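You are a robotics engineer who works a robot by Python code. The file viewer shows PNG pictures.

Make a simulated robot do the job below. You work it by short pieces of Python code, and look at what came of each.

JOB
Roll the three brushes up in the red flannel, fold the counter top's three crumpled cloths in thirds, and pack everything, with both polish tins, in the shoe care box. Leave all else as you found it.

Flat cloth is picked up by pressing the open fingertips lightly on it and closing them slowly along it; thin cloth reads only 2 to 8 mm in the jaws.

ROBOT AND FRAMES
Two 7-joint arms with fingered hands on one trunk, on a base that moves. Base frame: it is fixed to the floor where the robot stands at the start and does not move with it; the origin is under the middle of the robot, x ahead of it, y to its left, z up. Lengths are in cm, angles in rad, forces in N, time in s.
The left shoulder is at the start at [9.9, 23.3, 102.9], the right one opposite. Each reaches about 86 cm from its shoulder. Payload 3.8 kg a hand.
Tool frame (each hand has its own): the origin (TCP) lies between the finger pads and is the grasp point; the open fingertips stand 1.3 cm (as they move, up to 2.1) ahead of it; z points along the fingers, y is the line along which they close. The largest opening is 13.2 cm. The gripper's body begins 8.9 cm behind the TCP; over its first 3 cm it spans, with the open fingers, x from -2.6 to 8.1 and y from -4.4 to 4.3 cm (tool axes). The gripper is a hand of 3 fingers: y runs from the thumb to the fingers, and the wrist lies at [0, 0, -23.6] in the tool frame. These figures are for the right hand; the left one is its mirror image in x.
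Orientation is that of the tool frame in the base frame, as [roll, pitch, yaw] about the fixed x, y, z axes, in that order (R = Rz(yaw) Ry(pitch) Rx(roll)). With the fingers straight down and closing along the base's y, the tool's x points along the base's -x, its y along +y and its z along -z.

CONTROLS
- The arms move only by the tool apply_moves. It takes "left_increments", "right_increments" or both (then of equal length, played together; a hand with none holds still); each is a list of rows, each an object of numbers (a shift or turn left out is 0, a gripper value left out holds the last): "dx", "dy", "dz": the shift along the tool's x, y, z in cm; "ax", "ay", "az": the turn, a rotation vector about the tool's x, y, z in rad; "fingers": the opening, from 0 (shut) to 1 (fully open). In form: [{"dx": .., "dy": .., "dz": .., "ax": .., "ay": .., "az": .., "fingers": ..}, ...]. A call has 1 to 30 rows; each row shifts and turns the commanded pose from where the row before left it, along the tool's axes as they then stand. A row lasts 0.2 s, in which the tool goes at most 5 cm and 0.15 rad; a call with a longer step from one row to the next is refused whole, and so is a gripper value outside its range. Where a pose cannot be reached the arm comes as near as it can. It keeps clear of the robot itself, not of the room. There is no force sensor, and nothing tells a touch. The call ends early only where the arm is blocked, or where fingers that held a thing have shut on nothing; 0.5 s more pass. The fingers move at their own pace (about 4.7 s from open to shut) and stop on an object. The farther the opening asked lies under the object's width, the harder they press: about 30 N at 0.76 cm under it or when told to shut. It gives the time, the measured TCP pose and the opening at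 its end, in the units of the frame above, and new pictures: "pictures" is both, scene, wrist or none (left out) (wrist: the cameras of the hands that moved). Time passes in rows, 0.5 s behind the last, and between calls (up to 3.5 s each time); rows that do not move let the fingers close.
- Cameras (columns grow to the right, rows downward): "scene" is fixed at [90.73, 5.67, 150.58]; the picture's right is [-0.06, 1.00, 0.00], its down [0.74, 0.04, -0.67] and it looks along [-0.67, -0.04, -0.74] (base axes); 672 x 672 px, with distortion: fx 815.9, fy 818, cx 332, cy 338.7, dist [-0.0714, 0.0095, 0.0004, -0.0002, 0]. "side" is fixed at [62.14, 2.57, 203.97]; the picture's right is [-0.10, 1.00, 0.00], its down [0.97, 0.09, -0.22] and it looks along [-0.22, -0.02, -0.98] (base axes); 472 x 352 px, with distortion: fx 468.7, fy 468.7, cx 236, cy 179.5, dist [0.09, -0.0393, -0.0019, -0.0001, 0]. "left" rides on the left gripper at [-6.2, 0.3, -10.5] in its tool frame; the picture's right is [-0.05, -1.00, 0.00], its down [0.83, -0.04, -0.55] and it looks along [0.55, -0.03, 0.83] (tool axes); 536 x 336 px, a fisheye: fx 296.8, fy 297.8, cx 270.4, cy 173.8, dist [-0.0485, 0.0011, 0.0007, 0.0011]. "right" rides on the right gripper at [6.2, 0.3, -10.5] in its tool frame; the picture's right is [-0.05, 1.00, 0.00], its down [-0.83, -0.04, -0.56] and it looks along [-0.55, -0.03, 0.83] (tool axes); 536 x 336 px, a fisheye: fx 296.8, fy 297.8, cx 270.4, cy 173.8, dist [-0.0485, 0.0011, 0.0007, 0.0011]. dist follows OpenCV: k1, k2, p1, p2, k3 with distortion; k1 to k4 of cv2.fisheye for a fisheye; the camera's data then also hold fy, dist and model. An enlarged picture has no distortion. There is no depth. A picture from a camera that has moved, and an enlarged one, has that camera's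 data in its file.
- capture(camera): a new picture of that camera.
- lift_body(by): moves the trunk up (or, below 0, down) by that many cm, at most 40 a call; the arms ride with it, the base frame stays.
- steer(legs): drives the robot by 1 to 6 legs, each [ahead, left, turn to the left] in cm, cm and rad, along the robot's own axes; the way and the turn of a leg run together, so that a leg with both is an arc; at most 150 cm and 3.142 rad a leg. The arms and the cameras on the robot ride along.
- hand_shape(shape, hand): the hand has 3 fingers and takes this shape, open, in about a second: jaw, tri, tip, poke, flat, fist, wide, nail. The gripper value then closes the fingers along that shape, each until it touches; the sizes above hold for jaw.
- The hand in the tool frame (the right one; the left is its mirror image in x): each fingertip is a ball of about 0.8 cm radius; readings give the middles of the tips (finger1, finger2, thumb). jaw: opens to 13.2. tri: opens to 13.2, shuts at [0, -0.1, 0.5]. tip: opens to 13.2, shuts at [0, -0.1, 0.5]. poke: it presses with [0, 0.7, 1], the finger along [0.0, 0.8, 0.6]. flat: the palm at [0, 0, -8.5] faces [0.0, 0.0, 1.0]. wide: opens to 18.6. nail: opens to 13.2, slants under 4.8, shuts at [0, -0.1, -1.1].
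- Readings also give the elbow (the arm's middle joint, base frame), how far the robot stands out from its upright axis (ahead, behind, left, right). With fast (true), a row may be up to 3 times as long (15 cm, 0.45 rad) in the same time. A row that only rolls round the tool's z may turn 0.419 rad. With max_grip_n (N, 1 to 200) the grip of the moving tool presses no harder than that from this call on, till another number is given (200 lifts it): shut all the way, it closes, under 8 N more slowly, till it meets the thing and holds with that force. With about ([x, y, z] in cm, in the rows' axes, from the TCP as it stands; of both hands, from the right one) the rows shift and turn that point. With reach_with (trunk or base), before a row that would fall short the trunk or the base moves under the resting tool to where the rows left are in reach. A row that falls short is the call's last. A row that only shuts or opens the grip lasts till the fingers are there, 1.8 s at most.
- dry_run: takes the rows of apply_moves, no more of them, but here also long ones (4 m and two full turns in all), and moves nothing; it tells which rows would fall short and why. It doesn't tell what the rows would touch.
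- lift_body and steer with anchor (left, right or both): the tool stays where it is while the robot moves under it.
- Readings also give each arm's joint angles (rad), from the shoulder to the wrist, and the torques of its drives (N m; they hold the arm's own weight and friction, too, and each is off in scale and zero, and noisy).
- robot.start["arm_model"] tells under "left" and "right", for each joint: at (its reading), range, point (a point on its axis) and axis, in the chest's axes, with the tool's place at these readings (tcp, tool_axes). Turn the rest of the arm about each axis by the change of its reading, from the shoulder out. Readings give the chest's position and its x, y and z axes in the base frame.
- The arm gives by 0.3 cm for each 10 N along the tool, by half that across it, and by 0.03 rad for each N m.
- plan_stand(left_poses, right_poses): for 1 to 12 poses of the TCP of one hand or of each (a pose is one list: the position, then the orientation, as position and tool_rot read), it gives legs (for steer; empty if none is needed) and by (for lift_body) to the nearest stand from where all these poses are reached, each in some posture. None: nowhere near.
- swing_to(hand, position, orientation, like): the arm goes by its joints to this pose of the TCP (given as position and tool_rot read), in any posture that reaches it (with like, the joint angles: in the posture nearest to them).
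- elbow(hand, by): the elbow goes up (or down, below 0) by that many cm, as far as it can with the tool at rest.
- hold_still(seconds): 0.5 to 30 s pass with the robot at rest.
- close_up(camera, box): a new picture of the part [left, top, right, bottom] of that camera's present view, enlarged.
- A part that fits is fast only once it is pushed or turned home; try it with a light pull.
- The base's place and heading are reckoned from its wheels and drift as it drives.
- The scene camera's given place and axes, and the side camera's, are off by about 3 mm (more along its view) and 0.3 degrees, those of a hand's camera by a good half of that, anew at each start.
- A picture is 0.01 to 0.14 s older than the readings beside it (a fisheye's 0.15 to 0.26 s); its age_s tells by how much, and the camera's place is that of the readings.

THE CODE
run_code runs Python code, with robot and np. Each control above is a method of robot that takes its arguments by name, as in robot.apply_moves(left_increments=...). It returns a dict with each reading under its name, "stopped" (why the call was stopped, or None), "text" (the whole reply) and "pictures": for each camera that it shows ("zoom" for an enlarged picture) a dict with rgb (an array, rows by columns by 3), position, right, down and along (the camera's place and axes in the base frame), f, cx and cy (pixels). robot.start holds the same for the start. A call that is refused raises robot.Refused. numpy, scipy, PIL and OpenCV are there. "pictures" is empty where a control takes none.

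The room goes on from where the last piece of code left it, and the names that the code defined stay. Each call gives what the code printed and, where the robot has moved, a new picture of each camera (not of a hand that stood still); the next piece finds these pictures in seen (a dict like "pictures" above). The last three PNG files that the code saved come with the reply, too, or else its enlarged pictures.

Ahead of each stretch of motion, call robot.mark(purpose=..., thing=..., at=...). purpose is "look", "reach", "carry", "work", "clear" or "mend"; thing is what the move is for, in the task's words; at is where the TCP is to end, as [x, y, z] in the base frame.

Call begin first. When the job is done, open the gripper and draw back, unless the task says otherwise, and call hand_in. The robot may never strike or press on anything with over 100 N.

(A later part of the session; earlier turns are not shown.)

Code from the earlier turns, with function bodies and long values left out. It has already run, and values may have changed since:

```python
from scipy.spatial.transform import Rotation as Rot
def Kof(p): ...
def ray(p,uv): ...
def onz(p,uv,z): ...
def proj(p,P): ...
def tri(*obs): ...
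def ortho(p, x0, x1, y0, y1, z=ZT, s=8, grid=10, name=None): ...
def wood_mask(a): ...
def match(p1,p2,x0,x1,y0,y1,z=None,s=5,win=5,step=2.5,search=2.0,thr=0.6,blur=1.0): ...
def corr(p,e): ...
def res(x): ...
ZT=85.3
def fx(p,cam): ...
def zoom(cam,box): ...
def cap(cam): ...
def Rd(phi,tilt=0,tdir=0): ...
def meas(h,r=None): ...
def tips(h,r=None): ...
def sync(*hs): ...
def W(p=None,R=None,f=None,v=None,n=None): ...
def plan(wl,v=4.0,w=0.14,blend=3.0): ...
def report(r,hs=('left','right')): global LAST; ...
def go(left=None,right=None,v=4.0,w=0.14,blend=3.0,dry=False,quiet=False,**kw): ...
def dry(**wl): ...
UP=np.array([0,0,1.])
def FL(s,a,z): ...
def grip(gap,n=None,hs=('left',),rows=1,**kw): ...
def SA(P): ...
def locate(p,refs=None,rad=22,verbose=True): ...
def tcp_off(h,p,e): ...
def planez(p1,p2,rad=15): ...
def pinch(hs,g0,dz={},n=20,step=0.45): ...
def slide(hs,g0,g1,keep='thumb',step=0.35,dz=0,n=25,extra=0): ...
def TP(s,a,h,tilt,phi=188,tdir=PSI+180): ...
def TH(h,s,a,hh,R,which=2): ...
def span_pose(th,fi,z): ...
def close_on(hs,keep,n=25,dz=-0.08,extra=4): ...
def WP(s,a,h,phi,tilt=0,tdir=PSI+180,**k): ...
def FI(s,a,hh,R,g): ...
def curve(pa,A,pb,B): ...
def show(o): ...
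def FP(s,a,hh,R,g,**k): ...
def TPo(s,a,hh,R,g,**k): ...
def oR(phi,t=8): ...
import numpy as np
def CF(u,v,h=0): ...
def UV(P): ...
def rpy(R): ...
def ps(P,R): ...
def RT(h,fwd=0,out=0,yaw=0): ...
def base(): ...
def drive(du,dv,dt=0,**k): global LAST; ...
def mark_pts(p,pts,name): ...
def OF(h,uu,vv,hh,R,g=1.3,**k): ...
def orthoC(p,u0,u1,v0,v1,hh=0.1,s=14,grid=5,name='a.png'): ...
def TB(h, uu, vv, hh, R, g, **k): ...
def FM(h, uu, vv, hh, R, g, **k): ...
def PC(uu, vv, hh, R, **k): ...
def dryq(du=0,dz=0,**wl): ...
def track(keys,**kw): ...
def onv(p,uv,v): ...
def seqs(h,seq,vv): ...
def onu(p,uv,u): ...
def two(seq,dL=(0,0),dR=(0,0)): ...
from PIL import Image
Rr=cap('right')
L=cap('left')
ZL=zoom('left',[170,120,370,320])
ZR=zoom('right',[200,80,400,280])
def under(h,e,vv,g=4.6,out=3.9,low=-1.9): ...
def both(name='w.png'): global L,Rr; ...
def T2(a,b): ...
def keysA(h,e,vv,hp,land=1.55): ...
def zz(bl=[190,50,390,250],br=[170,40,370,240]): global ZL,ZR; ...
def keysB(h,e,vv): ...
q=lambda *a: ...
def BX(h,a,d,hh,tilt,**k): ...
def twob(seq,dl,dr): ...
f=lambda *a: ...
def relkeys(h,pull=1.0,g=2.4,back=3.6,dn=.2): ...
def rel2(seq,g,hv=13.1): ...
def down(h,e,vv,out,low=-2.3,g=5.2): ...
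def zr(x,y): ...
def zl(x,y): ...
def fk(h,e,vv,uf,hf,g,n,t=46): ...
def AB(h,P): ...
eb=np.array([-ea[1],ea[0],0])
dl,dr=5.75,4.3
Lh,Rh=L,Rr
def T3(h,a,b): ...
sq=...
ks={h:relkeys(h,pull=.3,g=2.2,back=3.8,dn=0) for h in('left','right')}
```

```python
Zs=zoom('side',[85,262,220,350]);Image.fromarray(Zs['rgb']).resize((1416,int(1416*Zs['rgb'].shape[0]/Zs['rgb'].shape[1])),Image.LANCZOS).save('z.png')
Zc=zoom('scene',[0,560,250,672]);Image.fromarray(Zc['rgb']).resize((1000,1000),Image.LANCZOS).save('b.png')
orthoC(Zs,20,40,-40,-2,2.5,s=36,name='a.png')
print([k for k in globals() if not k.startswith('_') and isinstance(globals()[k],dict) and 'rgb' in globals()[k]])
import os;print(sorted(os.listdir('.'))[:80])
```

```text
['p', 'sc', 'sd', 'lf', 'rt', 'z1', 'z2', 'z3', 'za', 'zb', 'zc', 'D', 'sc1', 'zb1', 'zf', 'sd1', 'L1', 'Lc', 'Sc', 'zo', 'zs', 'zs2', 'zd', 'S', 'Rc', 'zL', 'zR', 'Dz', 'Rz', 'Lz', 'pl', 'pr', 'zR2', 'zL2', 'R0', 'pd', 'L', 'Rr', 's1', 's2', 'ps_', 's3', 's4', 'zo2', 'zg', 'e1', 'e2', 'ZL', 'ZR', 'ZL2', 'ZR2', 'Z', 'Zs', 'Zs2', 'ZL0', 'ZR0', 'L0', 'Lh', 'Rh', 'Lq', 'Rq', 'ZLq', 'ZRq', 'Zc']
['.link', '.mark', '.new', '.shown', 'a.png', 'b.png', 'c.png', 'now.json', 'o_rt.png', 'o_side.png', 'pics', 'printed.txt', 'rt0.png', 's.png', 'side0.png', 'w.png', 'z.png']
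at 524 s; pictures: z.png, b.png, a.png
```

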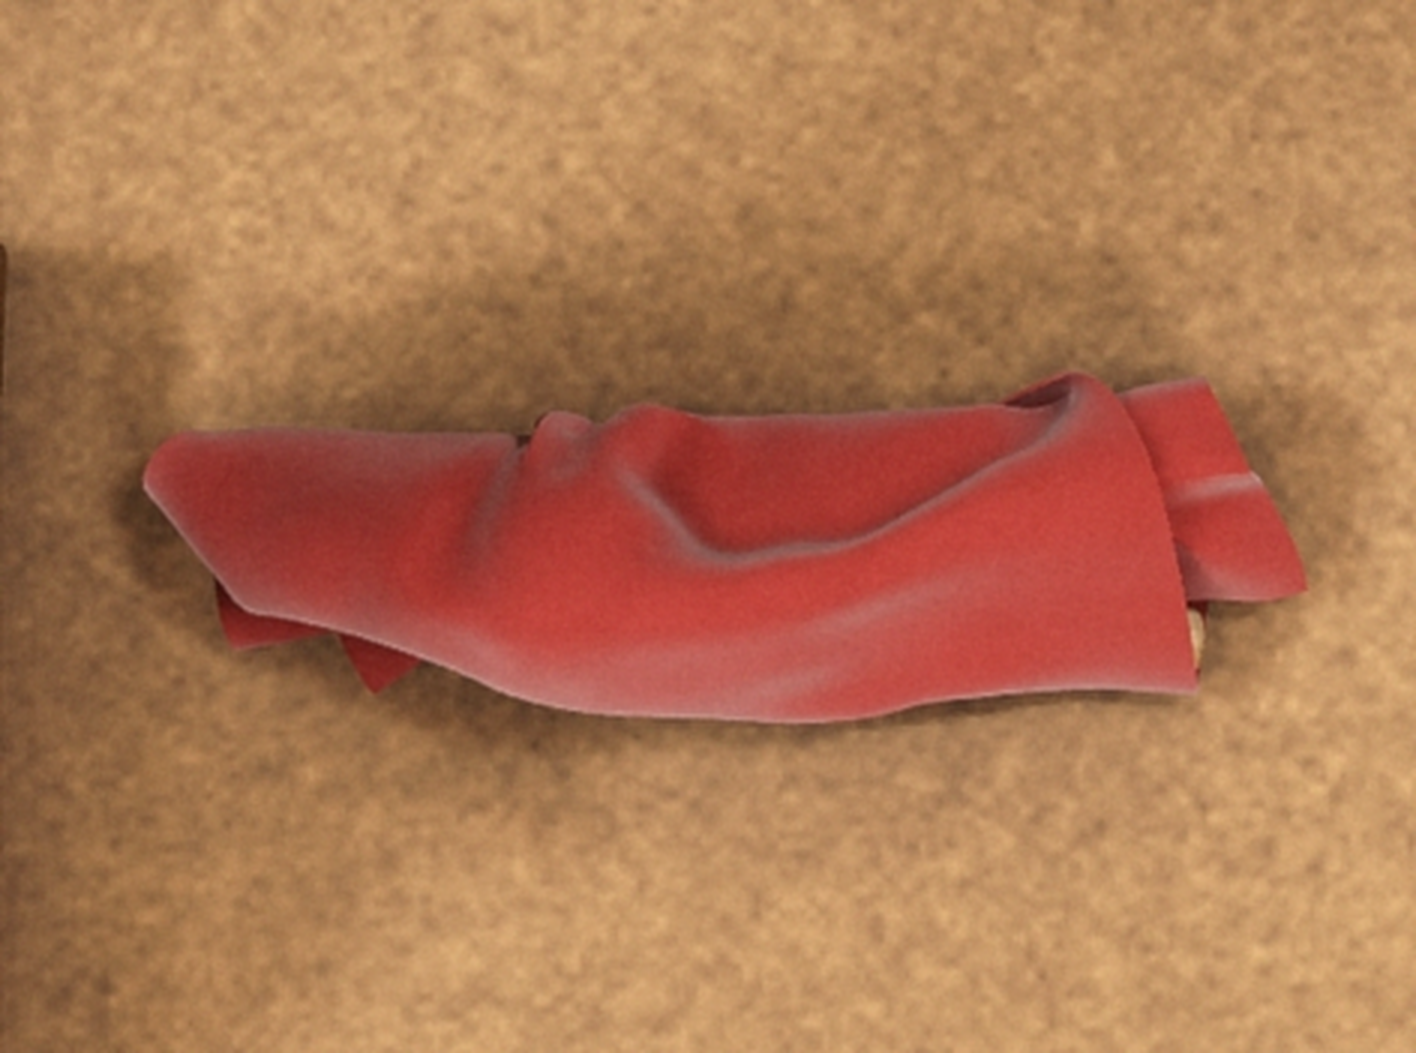

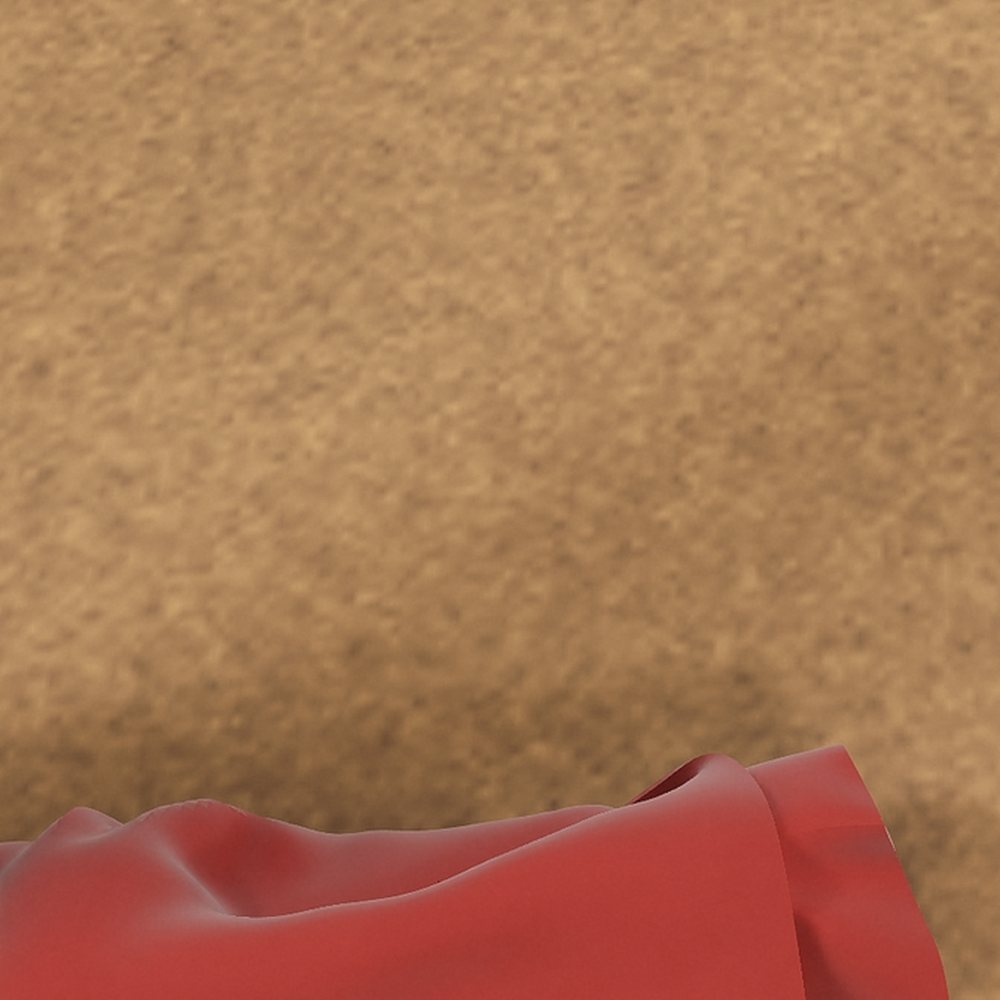

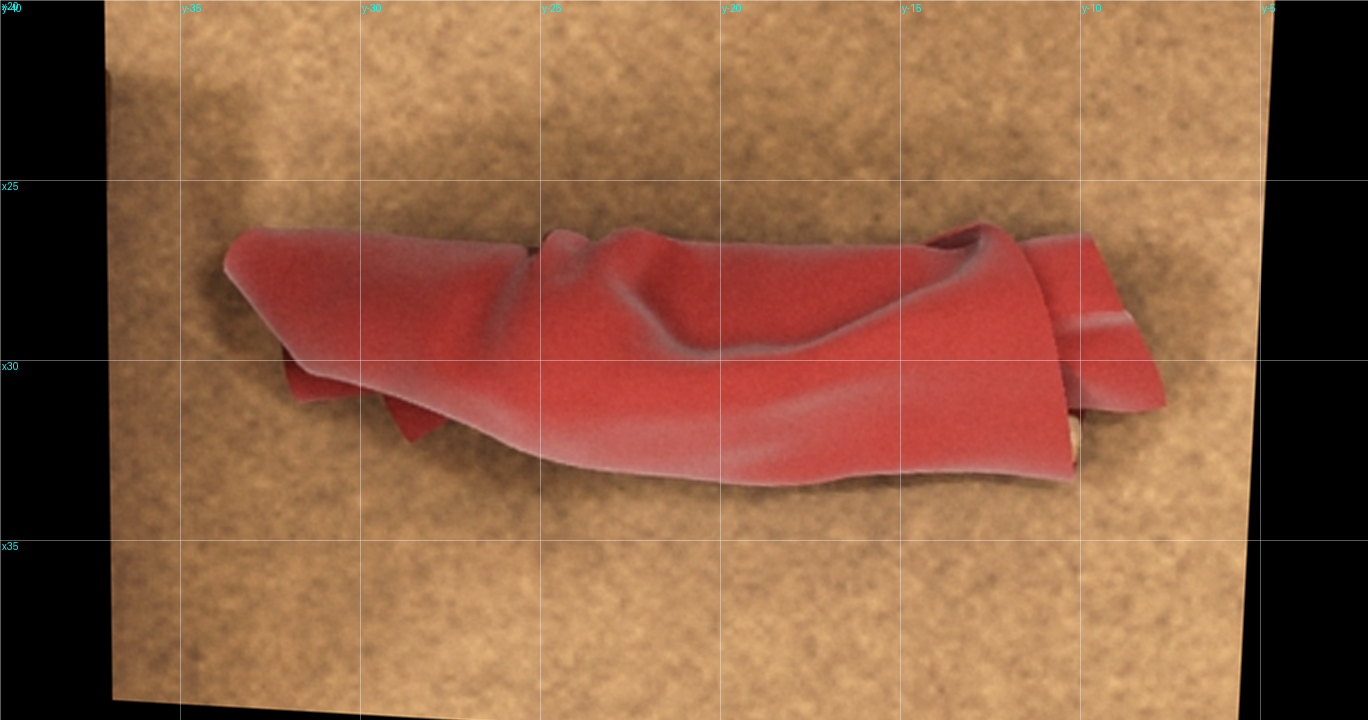

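```python
names=['sc','sd','z1','z2','z3','za','zb','zc','sc1','zb1','zf','sd1','L1','Lc','zo','zs','zs2','zd','Rc','zL','zR','Dz','Rz','Lz']
tiles=[]
from PIL import ImageDraw
for n in names:
    im=Image.fromarray(globals()[n]['rgb']);im.thumbnail((320,320));t=Image.new('RGB',(320,320));t.paste(im,(0,0));ImageDraw.Draw(t).text((3,3),n,fill=(0,255,255));tiles.append(np.array(t))
Image.fromarray(np.vstack([np.hstack(tiles[i:i+6]) for i in range(0,24,6)])).save('a.png')
fs=sorted(os.listdir('pics'));print(len(fs),fs[:10],fs[-10:])
```

```text
2444 ['000_left.json', '000_left.png', '000_right.json', '000_right.png', '000_scene.json', '000_scene.png', '000_side.json', '000_side.png', '001_left.json', '001_left.png'] ['982_right.json', '982_right.png', '982_scene.json', '982_scene.png', '982_side.json', '982_side.png', '983_zoom.json', '983_zoom.png', '984_zoom.json', '984_zoom.png']
at 524 s; pictures: a.png
```

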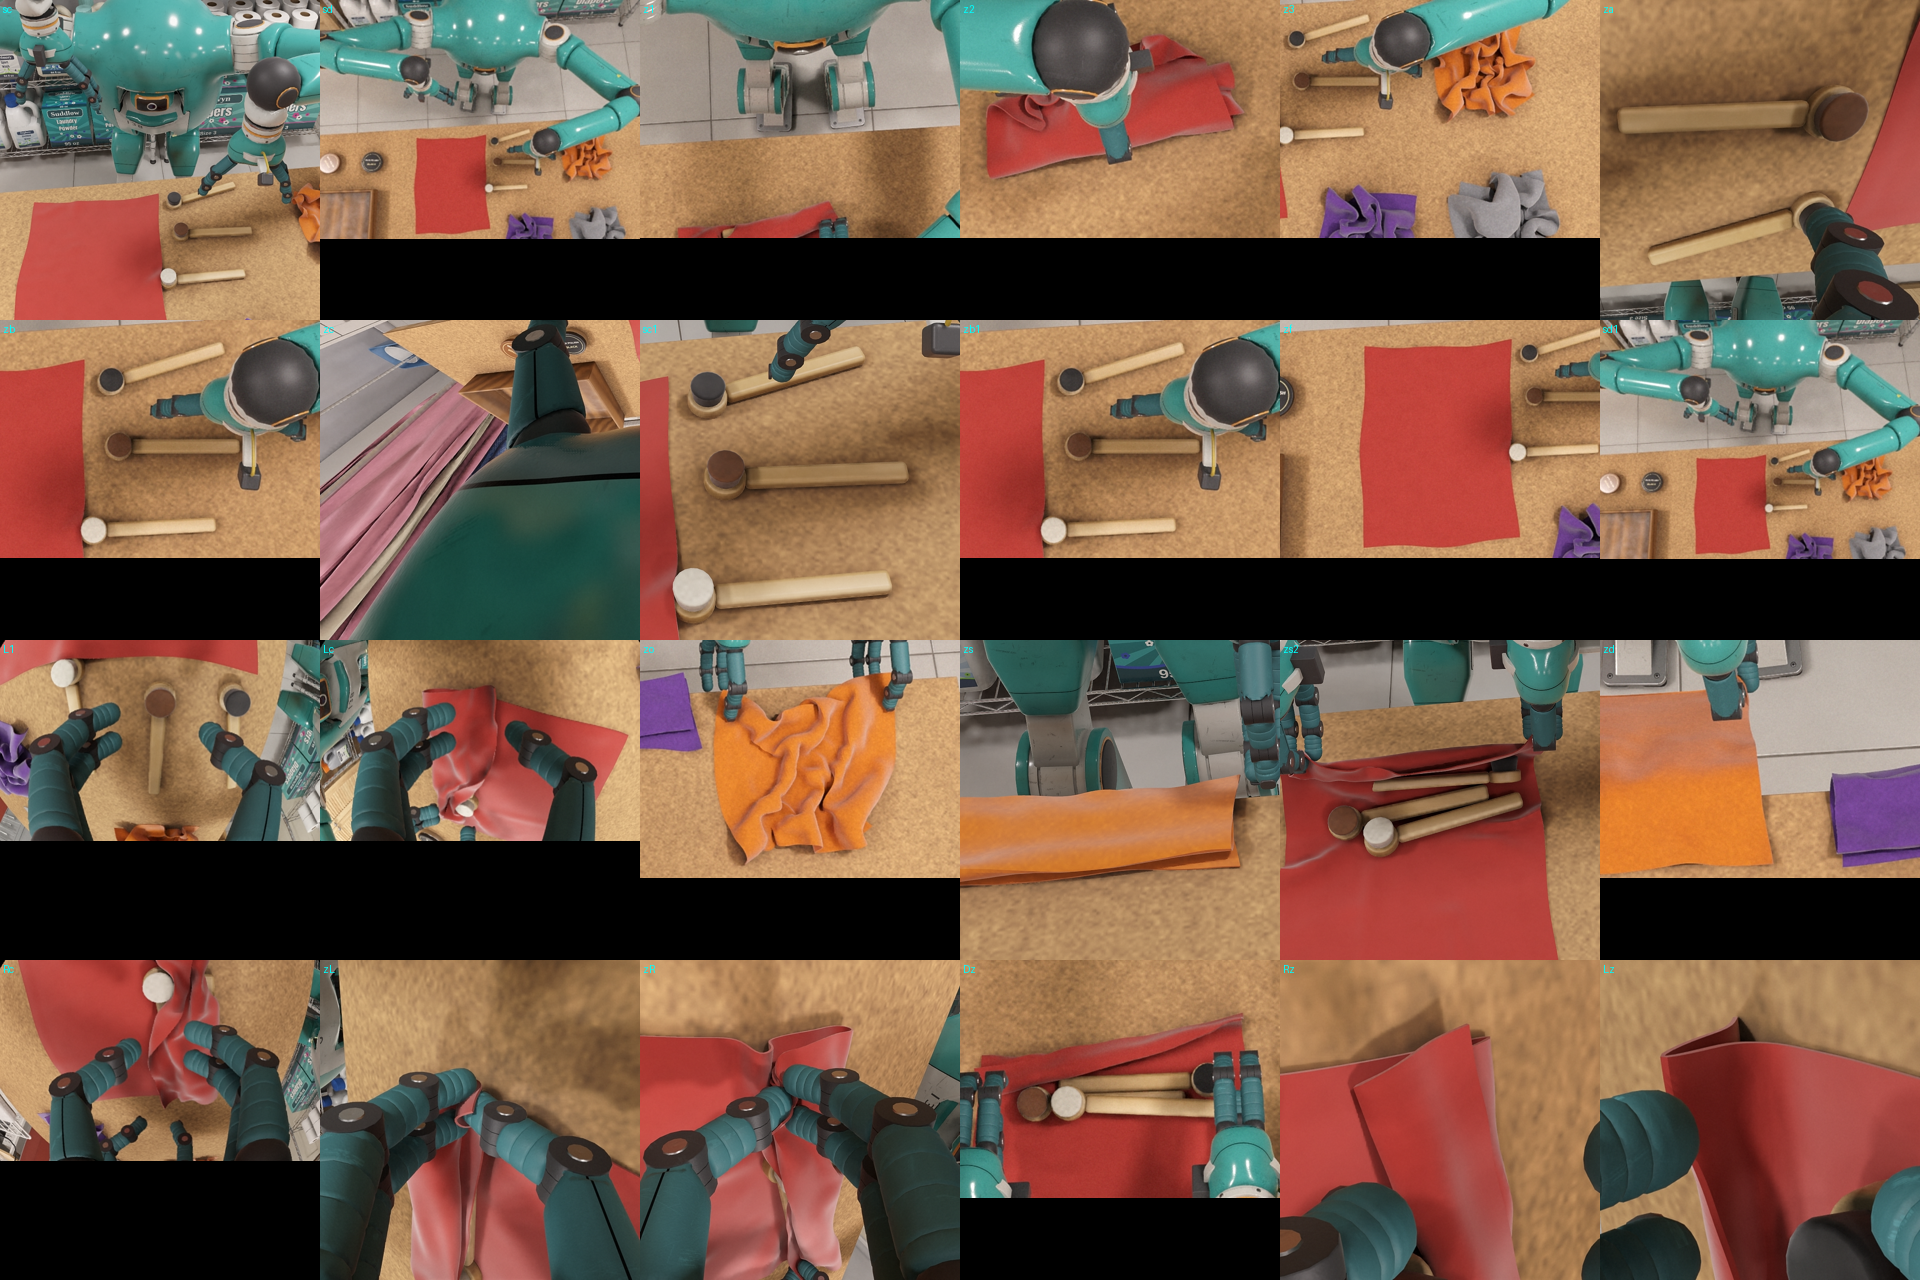

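```python
import json
sides=sorted([x for x in fs if x.endswith('_side.png')],key=lambda x:int(x.split('_')[0]))
def redfrac(x):
    a=np.array(Image.open('pics/'+x).convert('RGB')).astype(int)[180:350,80:260]
    return ((a[...,0]>140)&(a[...,1]<90)&(a[...,2]<90)&(a[...,0]-a[...,1]>90)).sum()
rf=[(x,redfrac(x)) for x in sides]
print(len(rf));print([(x.split('_')[0],int(v)) for x,v in rf][:200])
```

```text
208
[('000', 14338), ('001', 14332), ('002', 14343), ('013', 14339), ('017', 14107), ('022', 10045), ('030', 13329), ('038', 11489), ('044', 13165), ('050', 9527), ('058', 12662), ('060', 12679), ('066', 10039), ('068', 10025), ('072', 9833), ('077', 9794), ('081', 9679), ('089', 9924), ('100', 9277), ('104', 9276), ('106', 9283), ('111', 4345), ('116', 4697), ('124', 9120), ('129', 9113), ('133', 9117), ('137', 9436), ('142', 10411), ('147', 10193), ('152', 9855), ('157', 10536), ('165', 8950), ('170', 9157), ('176', 2131), ('185', 7801), ('193', 8411), ('198', 8238), ('203', 7932), ('211', 7377), ('216', 7287), ('221', 2901), ('226', 6116), ('231', 5326), ('235', 6076), ('239', 3691), ('245', 5088), ('247', 5079), ('256', 5580), ('263', 6050), ('269', 7132), ('272', 6258), ('277', 6537), ('282', 7085), ('290', 5201), ('294', 5449), ('299', 7387), ('308', 7654), ('312', 4776), ('319', 7015), ('328', 6315), ('333', 6416), ('338', 3294), ('339', 3310), ('343', 3310), ('351', 3288), ('354', 3614), ('355', 3630), ('359', 2739), ('361', 1750), ('365', 206), ('369', 273), ('373', 267), ('376', 976), ('378', 1354), ('383', 1617), ('389', 1022), ('393', 1260), ('398', 1135), ('402', 596), ('406', 571), ('414', 931), ('419', 281), ('424', 1511), ('428', 1517), ('437', 1499), ('441', 1597), ('448', 1431), ('452', 1881), ('453', 1881), ('462', 1874), ('467', 1875), ('471', 1868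), ('474', 1890), ('476', 1893), ('482', 1893), ('488', 1889), ('495', 1902), ('498', 1890), ('503', 1911), ('507', 1907), ('511', 1880), ('519', 1901), ('523', 1890), ('528', 1898), ('533', 1892), ('538', 1888), ('541', 1894), ('543', 1889), ('550', 1888), ('552', 1889), ('557', 1890), ('559', 1901), ('568', 1900), ('582', 1900), ('586', 1905), ('593', 1904), ('599', 1904), ('602', 1898), ('608', 1878), ('611', 1891), ('614', 1900), ('620', 1883), ('624', 1892), ('628', 1901), ('632', 1887), ('635', 1897), ('638', 1883), ('640', 1898), ('644', 1907), ('647', 1903), ('650', 1900), ('656', 1900), ('663', 1893), ('668', 1888), ('673', 1889), ('677', 1895), ('681', 1900), ('684', 1896), ('686', 1904), ('690', 1945), ('697', 1904), ('701', 1936), ('702', 1927), ('705', 1901), ('706', 1914), ('712', 2059), ('715', 2049), ('719', 1916), ('721', 1906), ('724', 1907), ('725', 1915), ('729', 1902), ('731', 1900), ('735', 2041), ('742', 1893), ('748', 1897), ('760', 1901), ('764', 1892), ('768', 1901), ('773', 1909), ('775', 1881), ('778', 1897), ('779', 1896), ('780', 1897), ('784', 1906), ('787', 1900), ('790', 1907), ('793', 1906), ('795', 1898), ('798', 1900), ('800', 1898), ('803', 1890), ('805', 1889), ('808', 1902), ('812', 1898), ('816', 1898), ('822', 1901), ('829', 1879), ('834', 1880), ('835', 1890), ('841', 1900), ('845', 1774), ('846', 1780), ('852', 1768), ('856', 1624), ('863', 1611), ('869', 1622), ('871', 1613), ('877', 1987), ('886', 1902), ('890', 1902), ('894', 1892), ('900', 2118), ('902', 2128), ('906', 1760), ('913', 1626), ('920', 1596), ('926', 1664), ('934', 2296), ('941', 1912)]
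at 524 s; pictures: none, as the robot has not moved
```

```python
sel=['256','282','299','308','319','328','338','351','354','359','361','365','373','376','378','383','389','393','398','402','406','414','424','441']
tiles=[]
for n in sel:
    p_='pics/%s_scene.png'%n
    if os.path.exists(p_):
        im=Image.open(p_).convert('RGB').crop((0,372,300,672)).resize((320,320))
    else: im=Image.open('pics/%s_side.png'%n).convert('RGB').crop((80,190,240,350)).resize((320,320))
    ImageDraw.Draw(im).text((3,3),n,fill=(0,255,255));tiles.append(np.array(im))
Image.fromarray(np.vstack([np.hstack(tiles[i:i+6]) for i in range(0,24,6)])).save('a.png')
tiles=[]
for n in ['%03d'%i for i in range(355,456)]:
    for c in('left','right','zoom'):
        p_='pics/%s_%s.png'%(n,c)
        if os.path.exists(p_) and (c=='zoom'):
            im=Image.open(p_).convert('RGB');im.thumbnail((320,320));t=Image.new('RGB',(320,320));t.paste(im,(0,0));ImageDraw.Draw(t).text((3,3),n+c,fill=(0,255,255));tiles.append(np.array(t))
print(len(tiles));tiles=tiles[-30:]
while len(tiles)%6: tiles.append(np.zeros((320,320,3),np.uint8))
Image.fromarray(np.vstack([np.hstack(tiles[i:i+6]) for i in range(0,len(tiles),6)])).save('b.png')
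```

```text
42
at 524 s; pictures: a.png, b.png
```

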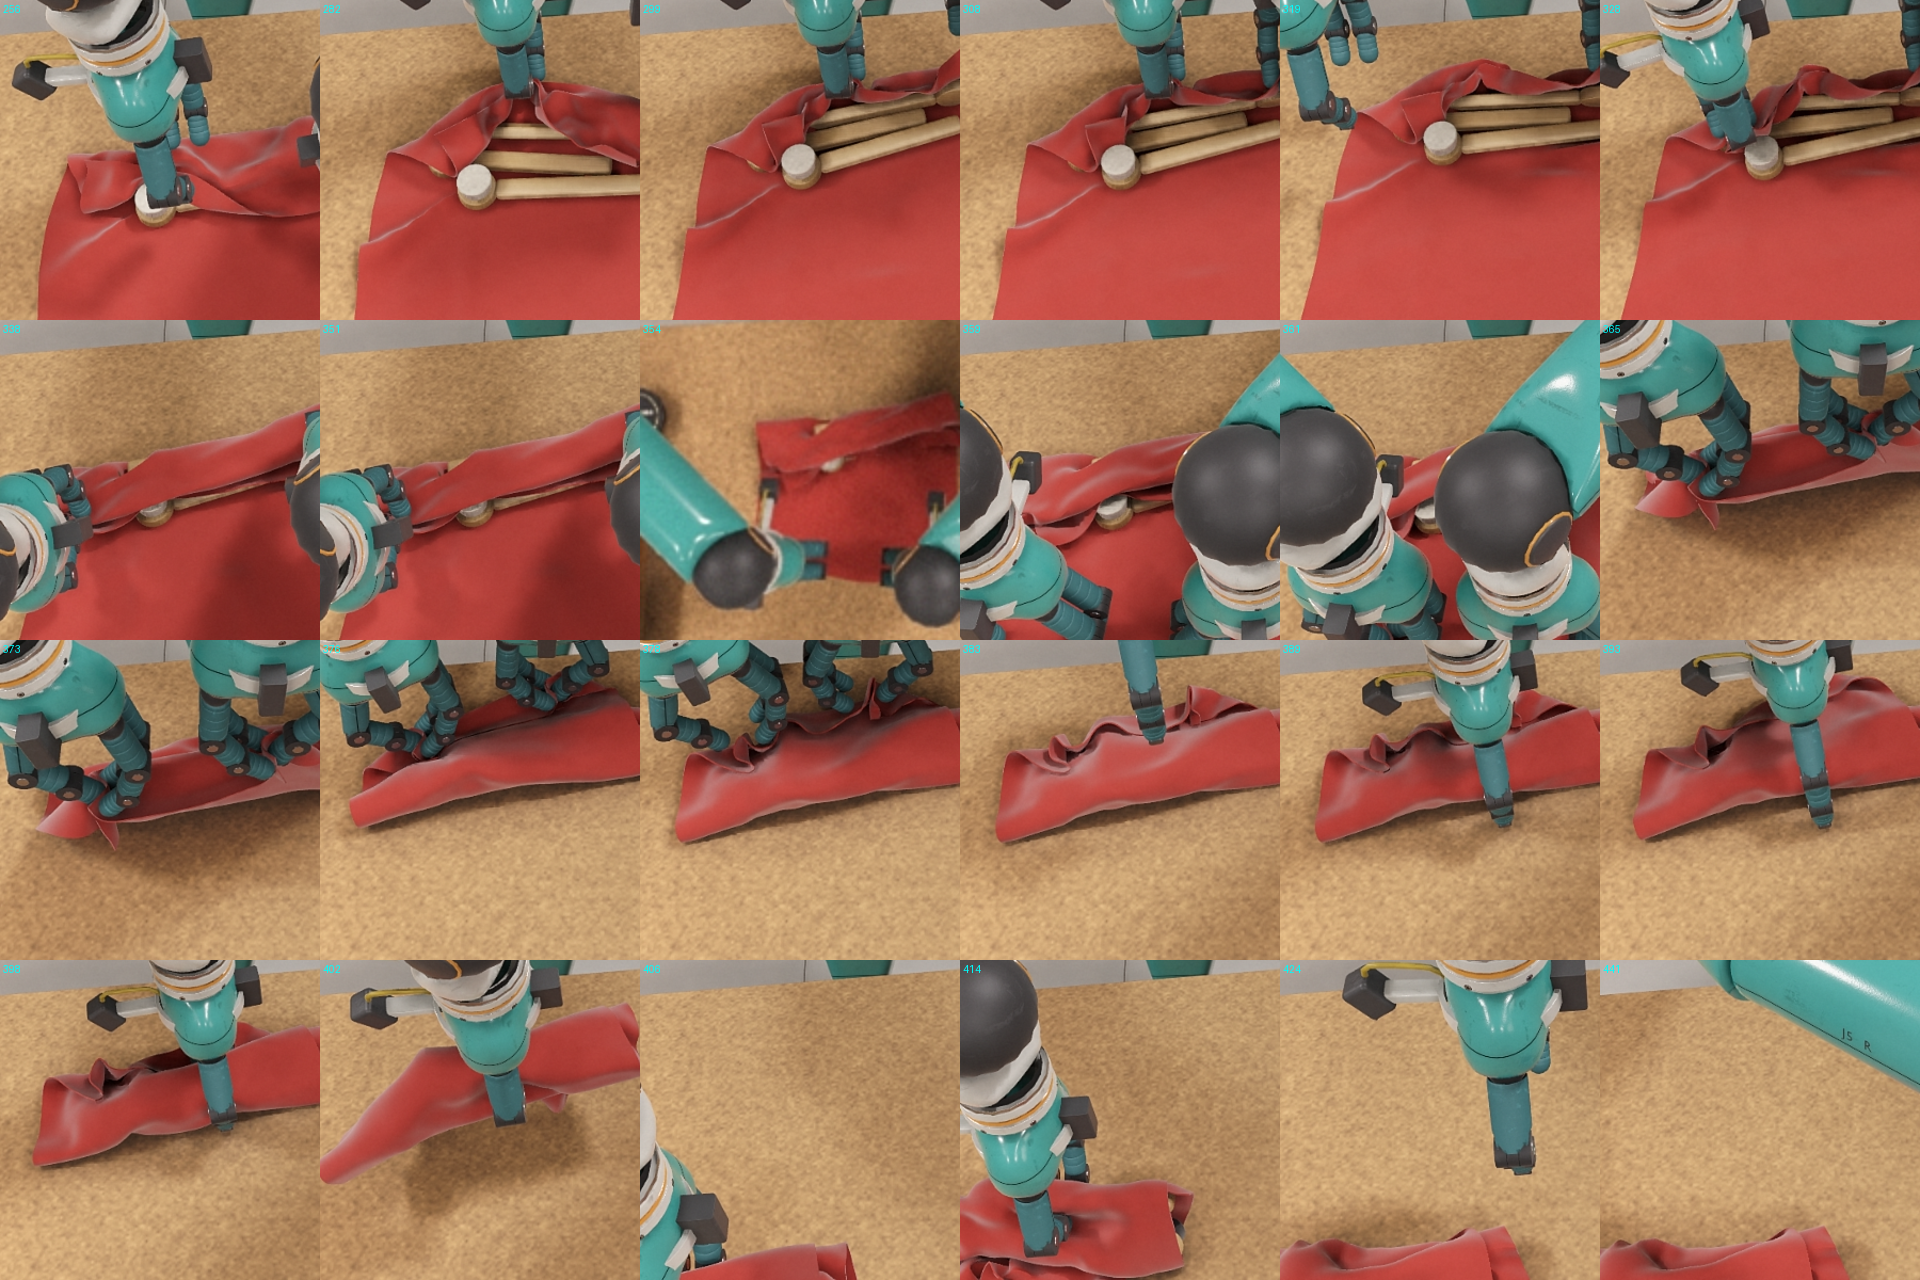

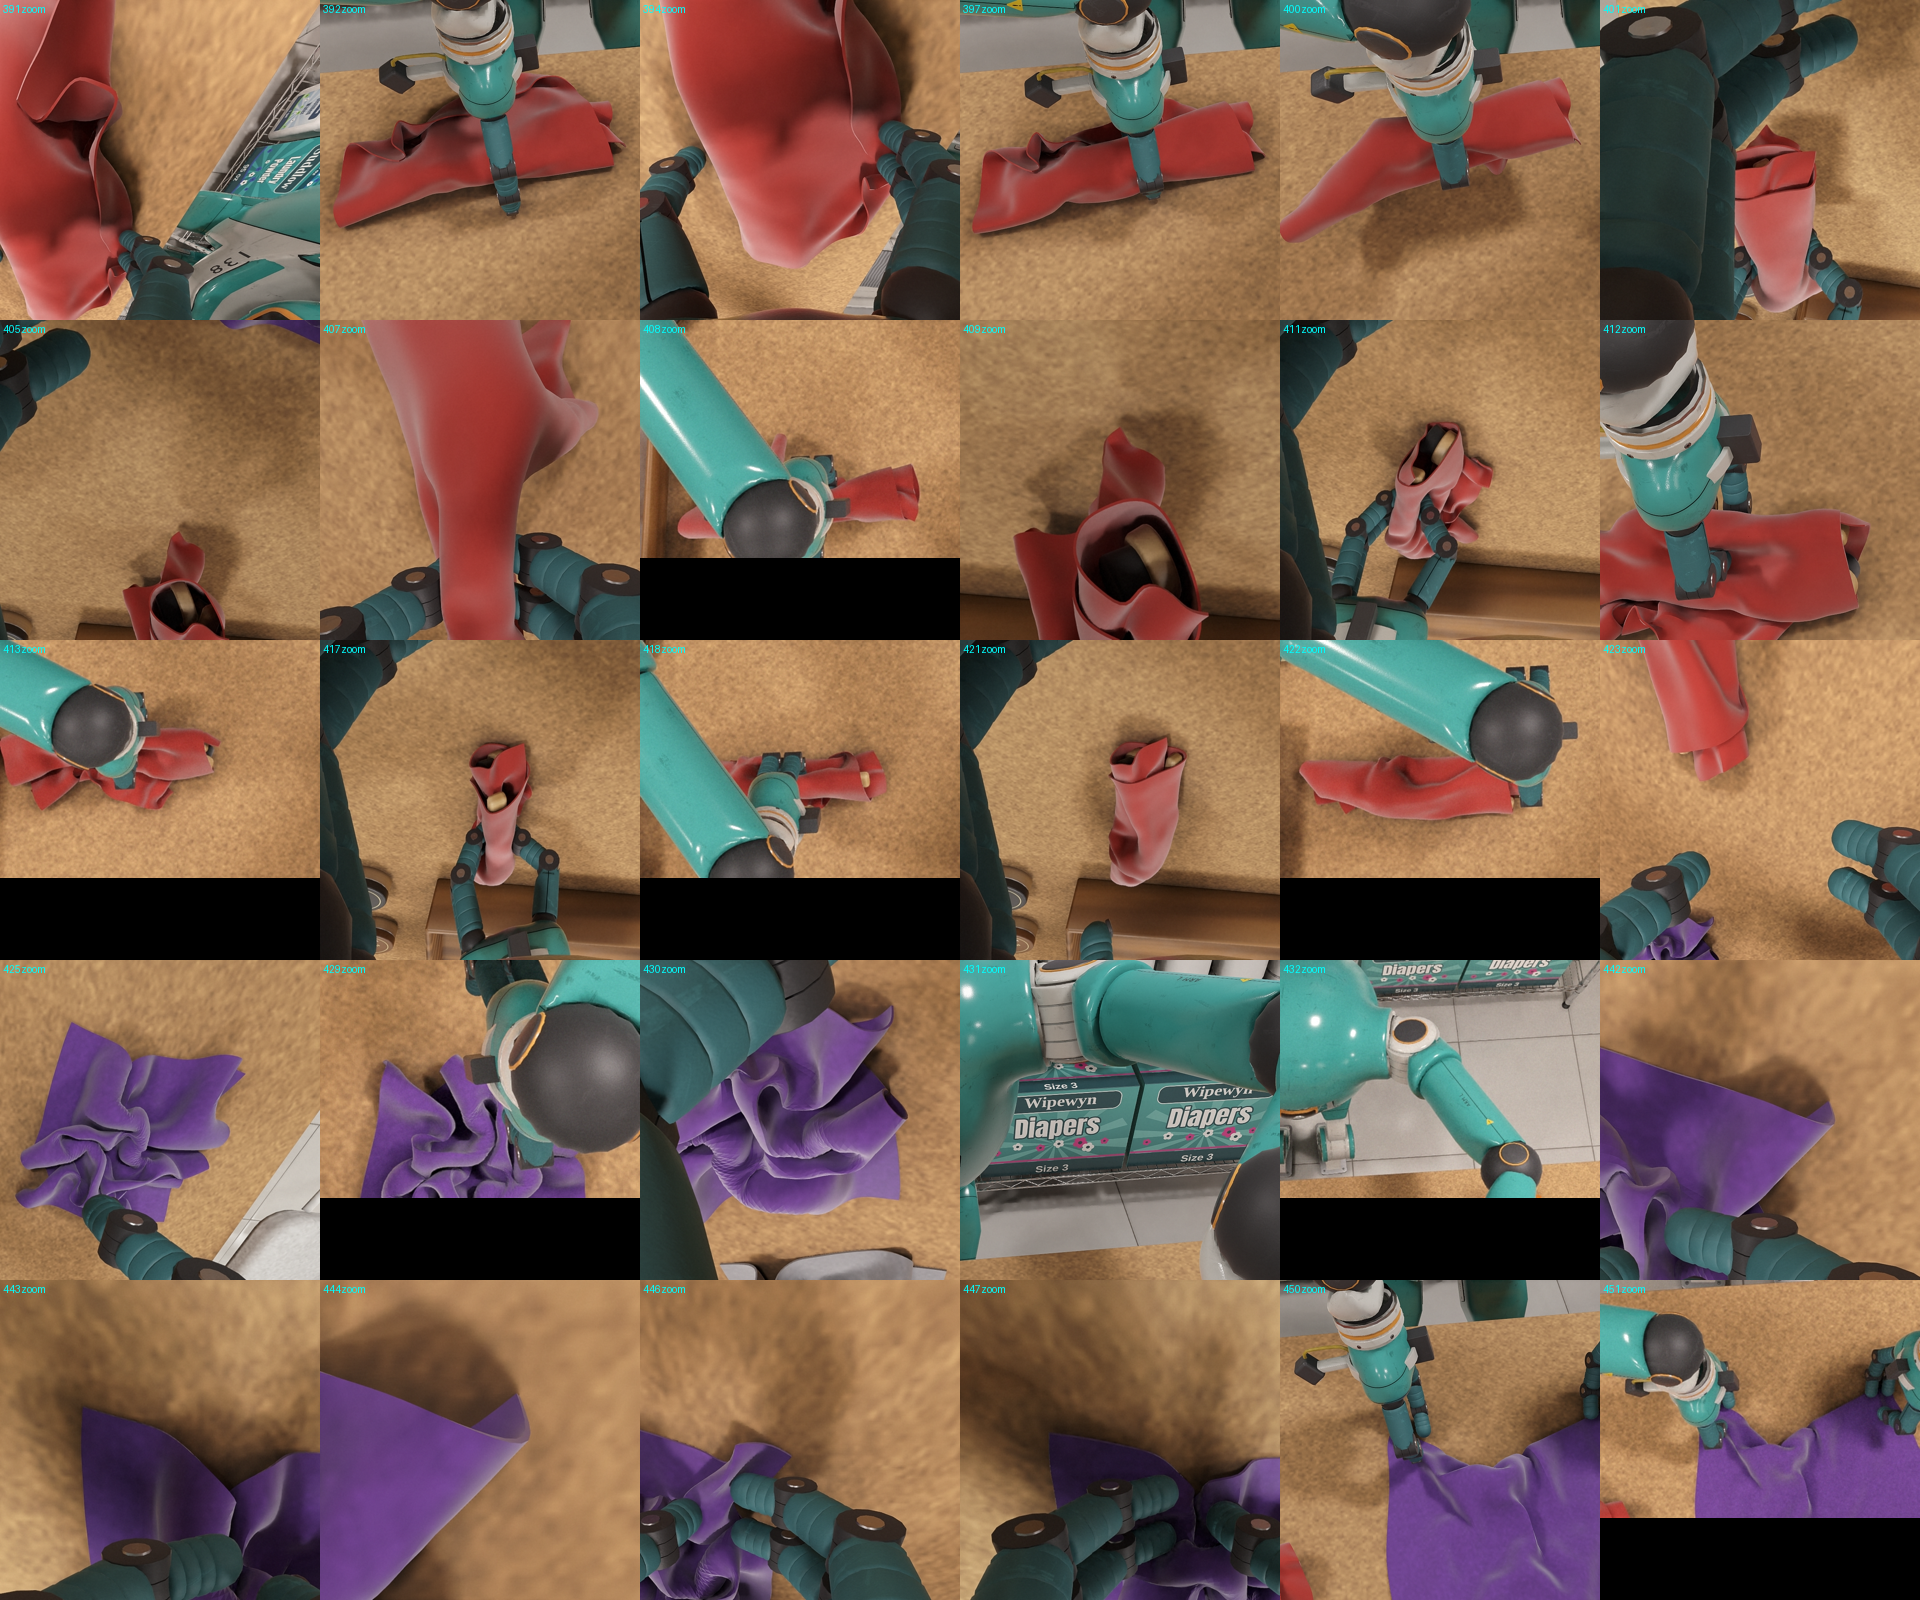

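```python
def RY(h,tilt,th): return Rot.from_rotvec(th*UP).as_matrix()@RT(h,tilt)
wl=[W(CF(36.5,-45.5,12.5),RY('left',28,-.05),f=9.6),W(CF(29.4,-22.0,10.5),RY('left',0,-.03))]
wr=[W(CF(34,-74,12.5),RY('right',33,-.06),f=8.8),W(CF(26,-77,15),RY('right',22,-.06))]
if dryq(left=wl,right=wr):
    robot.mark(purpose='reach',thing='flannel roll with the brushes',at=CF(29.4,-22,1.8).tolist())
    r=go(left=wl,right=wr,v=2.8,w=.1)
    both();orthoC(L,20,40,-40,-2,2.5,s=36,name='a.png')
```

```text
ok
left p [ 69.18 -17.42  95.8 ] err [ 0.09 -0.13  0.  ] rot err [-0.003 -0.001 -0.005] gap 9.49 tipz [9.08 9.13 9.14] q [ 1.64  1.03 -1.62  0.94 -1.26  1.41  0.19]
right p [ 74.07 -72.29 100.32] err [ 0.01 -0.11  0.02] rot err [ 0.002 -0.001 -0.001] gap 8.49 tipz [11.8  11.82 15.83] q [ 1.47  0.96 -1.1   1.71  1.24 -1.48 -2.04]
at 527 s; pictures: scene, right, left, side, w.png, a.png
```

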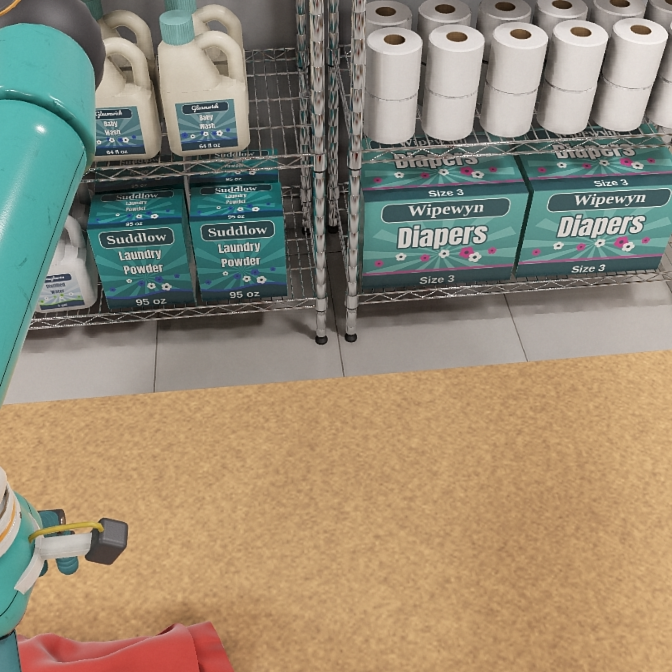

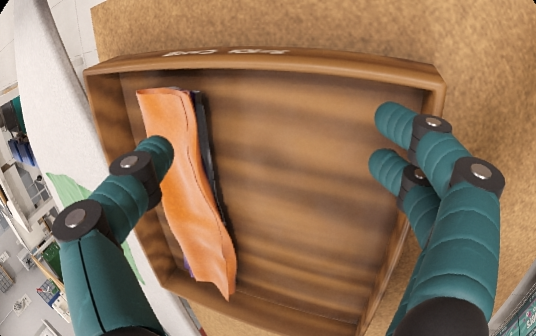

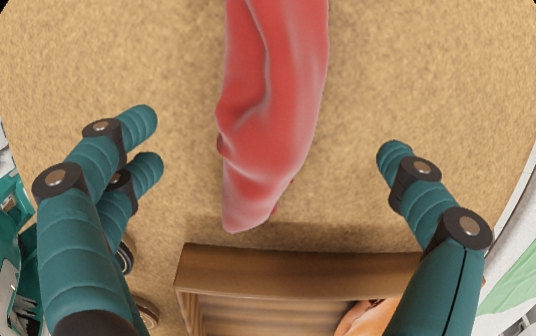

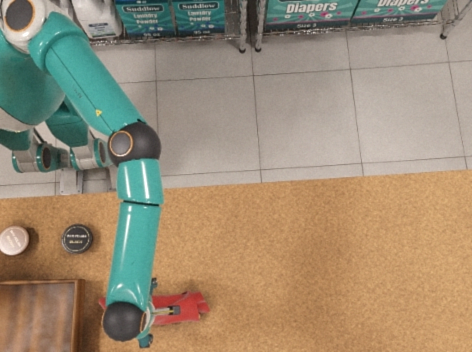

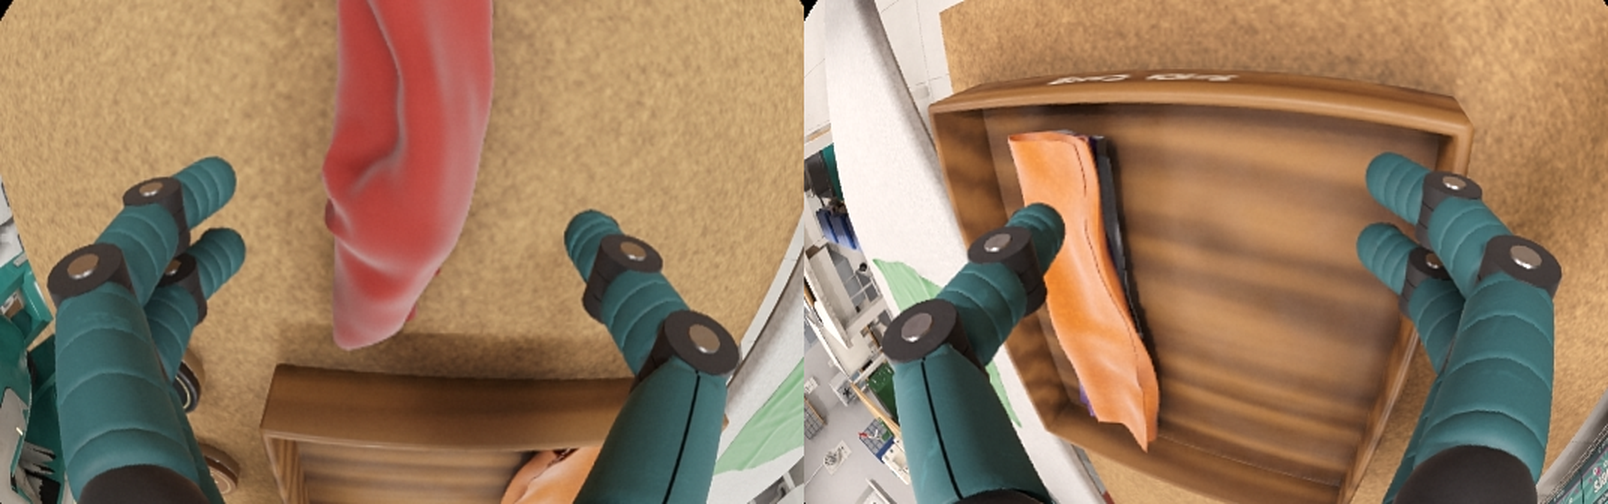

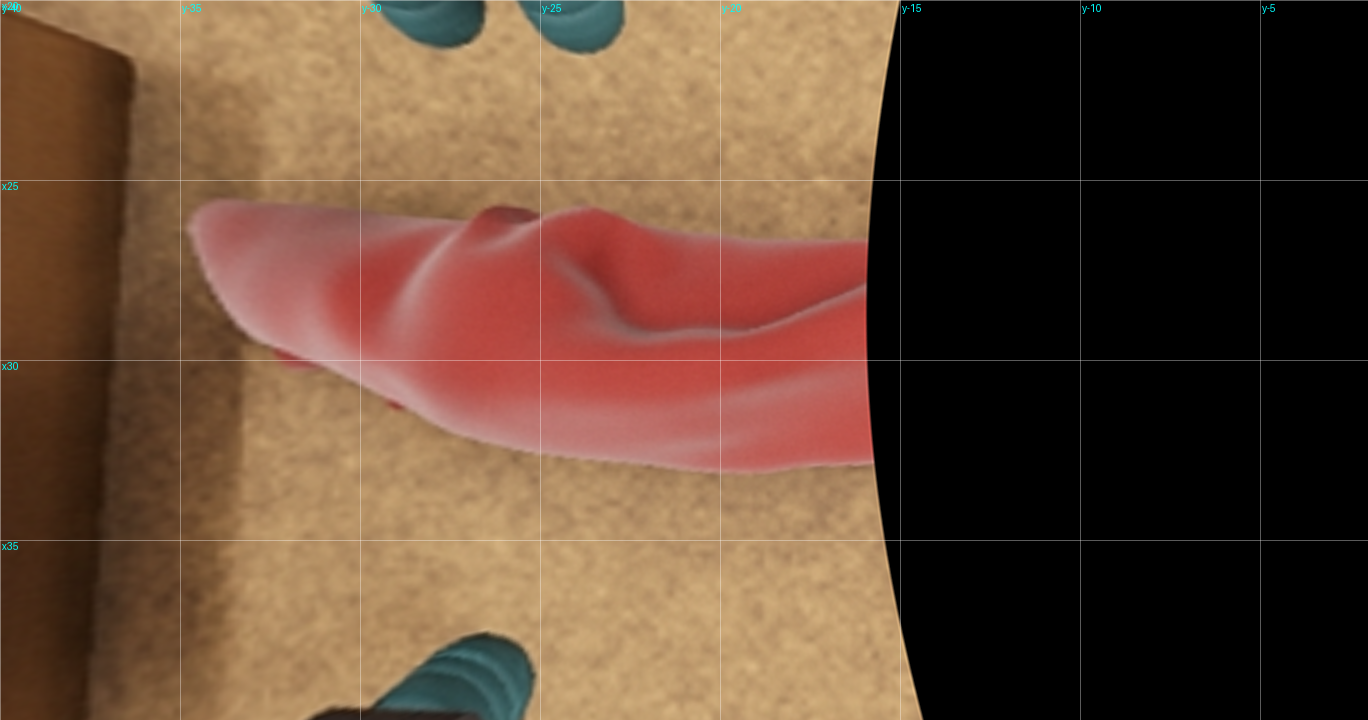

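```python
r=go(left=[W(CF(29.7,-21.3,5.5),RY('left',0,-.04),f=8.4),W(CF(29.7,-21.3,1.85),RY('left',0,-.04))],v=1.6)
both();print(UV(tips('left')))
```

```text
left p [ 69.35 -16.69  87.15] err [ 0.07 -0.13  0.  ] rot err [-0.002  0.001 -0.002] gap 8.37 tipz [0.43 0.46 0.64] q [ 1.52  0.94 -1.66  0.84 -1.24  1.26  0.13]
[[ 24.81 -20.01   1.23]
 [ 24.85 -22.44   1.26]
 [ 34.83 -21.74   1.44]]
at 529 s; pictures: scene, left, side, w.png
```

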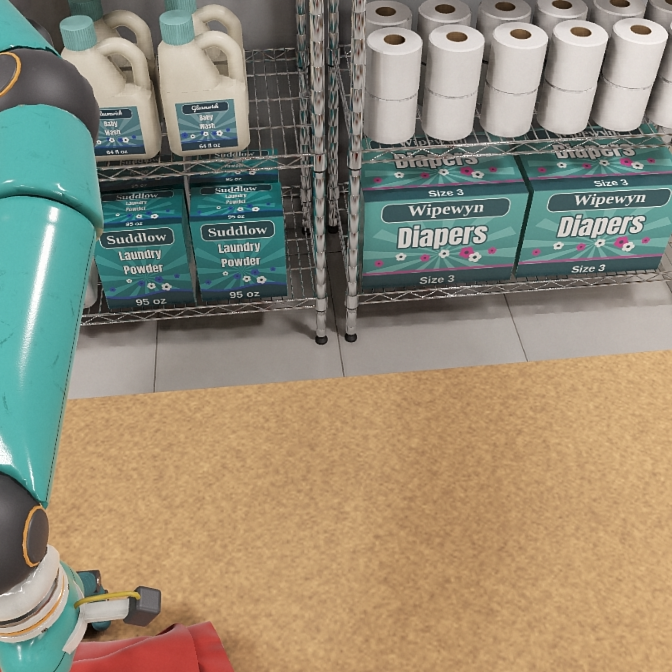

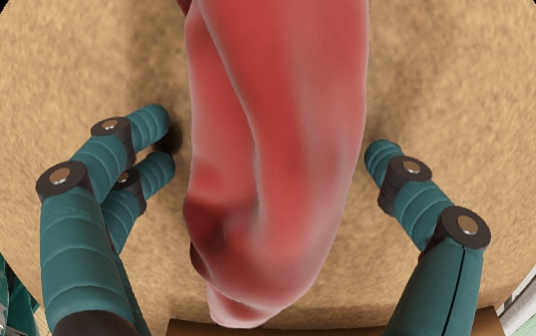

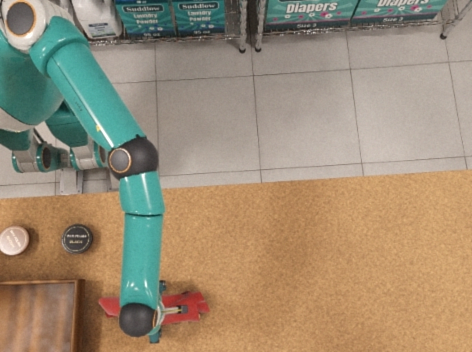

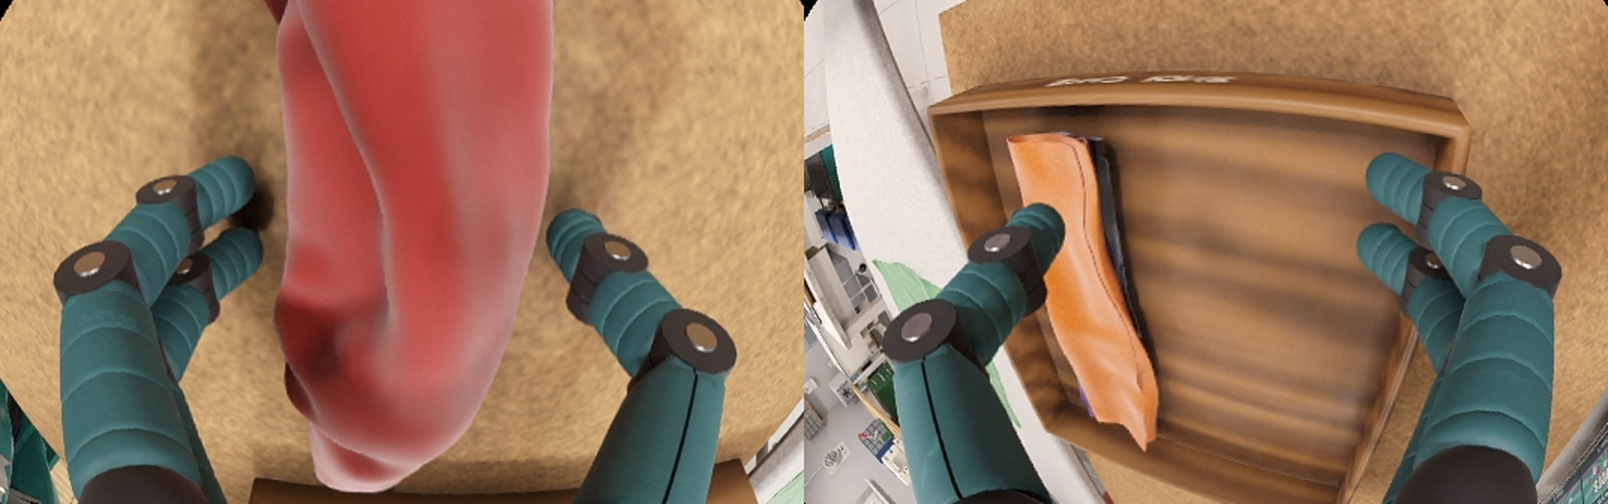

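```python
r=robot.apply_moves(left_increments=[{'fingers':0}]+[{}]*3,max_grip_n=5);report(r,['left']);print(r['stopped'],r['left_fingertips'])
both()
Zs=zoom('side',[85,262,220,350]);Image.fromarray(Zs['rgb']).resize((944,702),Image.LANCZOS).save('z.png')
```

```text
left p [ 69.35 -16.69  87.14] err [ 0.07 -0.13 -0.01] rot err [-0.002  0.001 -0.002] gap 0.31 tipz [0.53 0.54 0.66] q [ 1.52  0.94 -1.66  0.84 -1.24  1.26  0.13]
None [[-1.23, 0.27, 0.51], [1.25, 0.48, 0.5], [-0.04, -1.72, 0.38]]
at 534 s; pictures: scene, left, side, w.png, z.png
```

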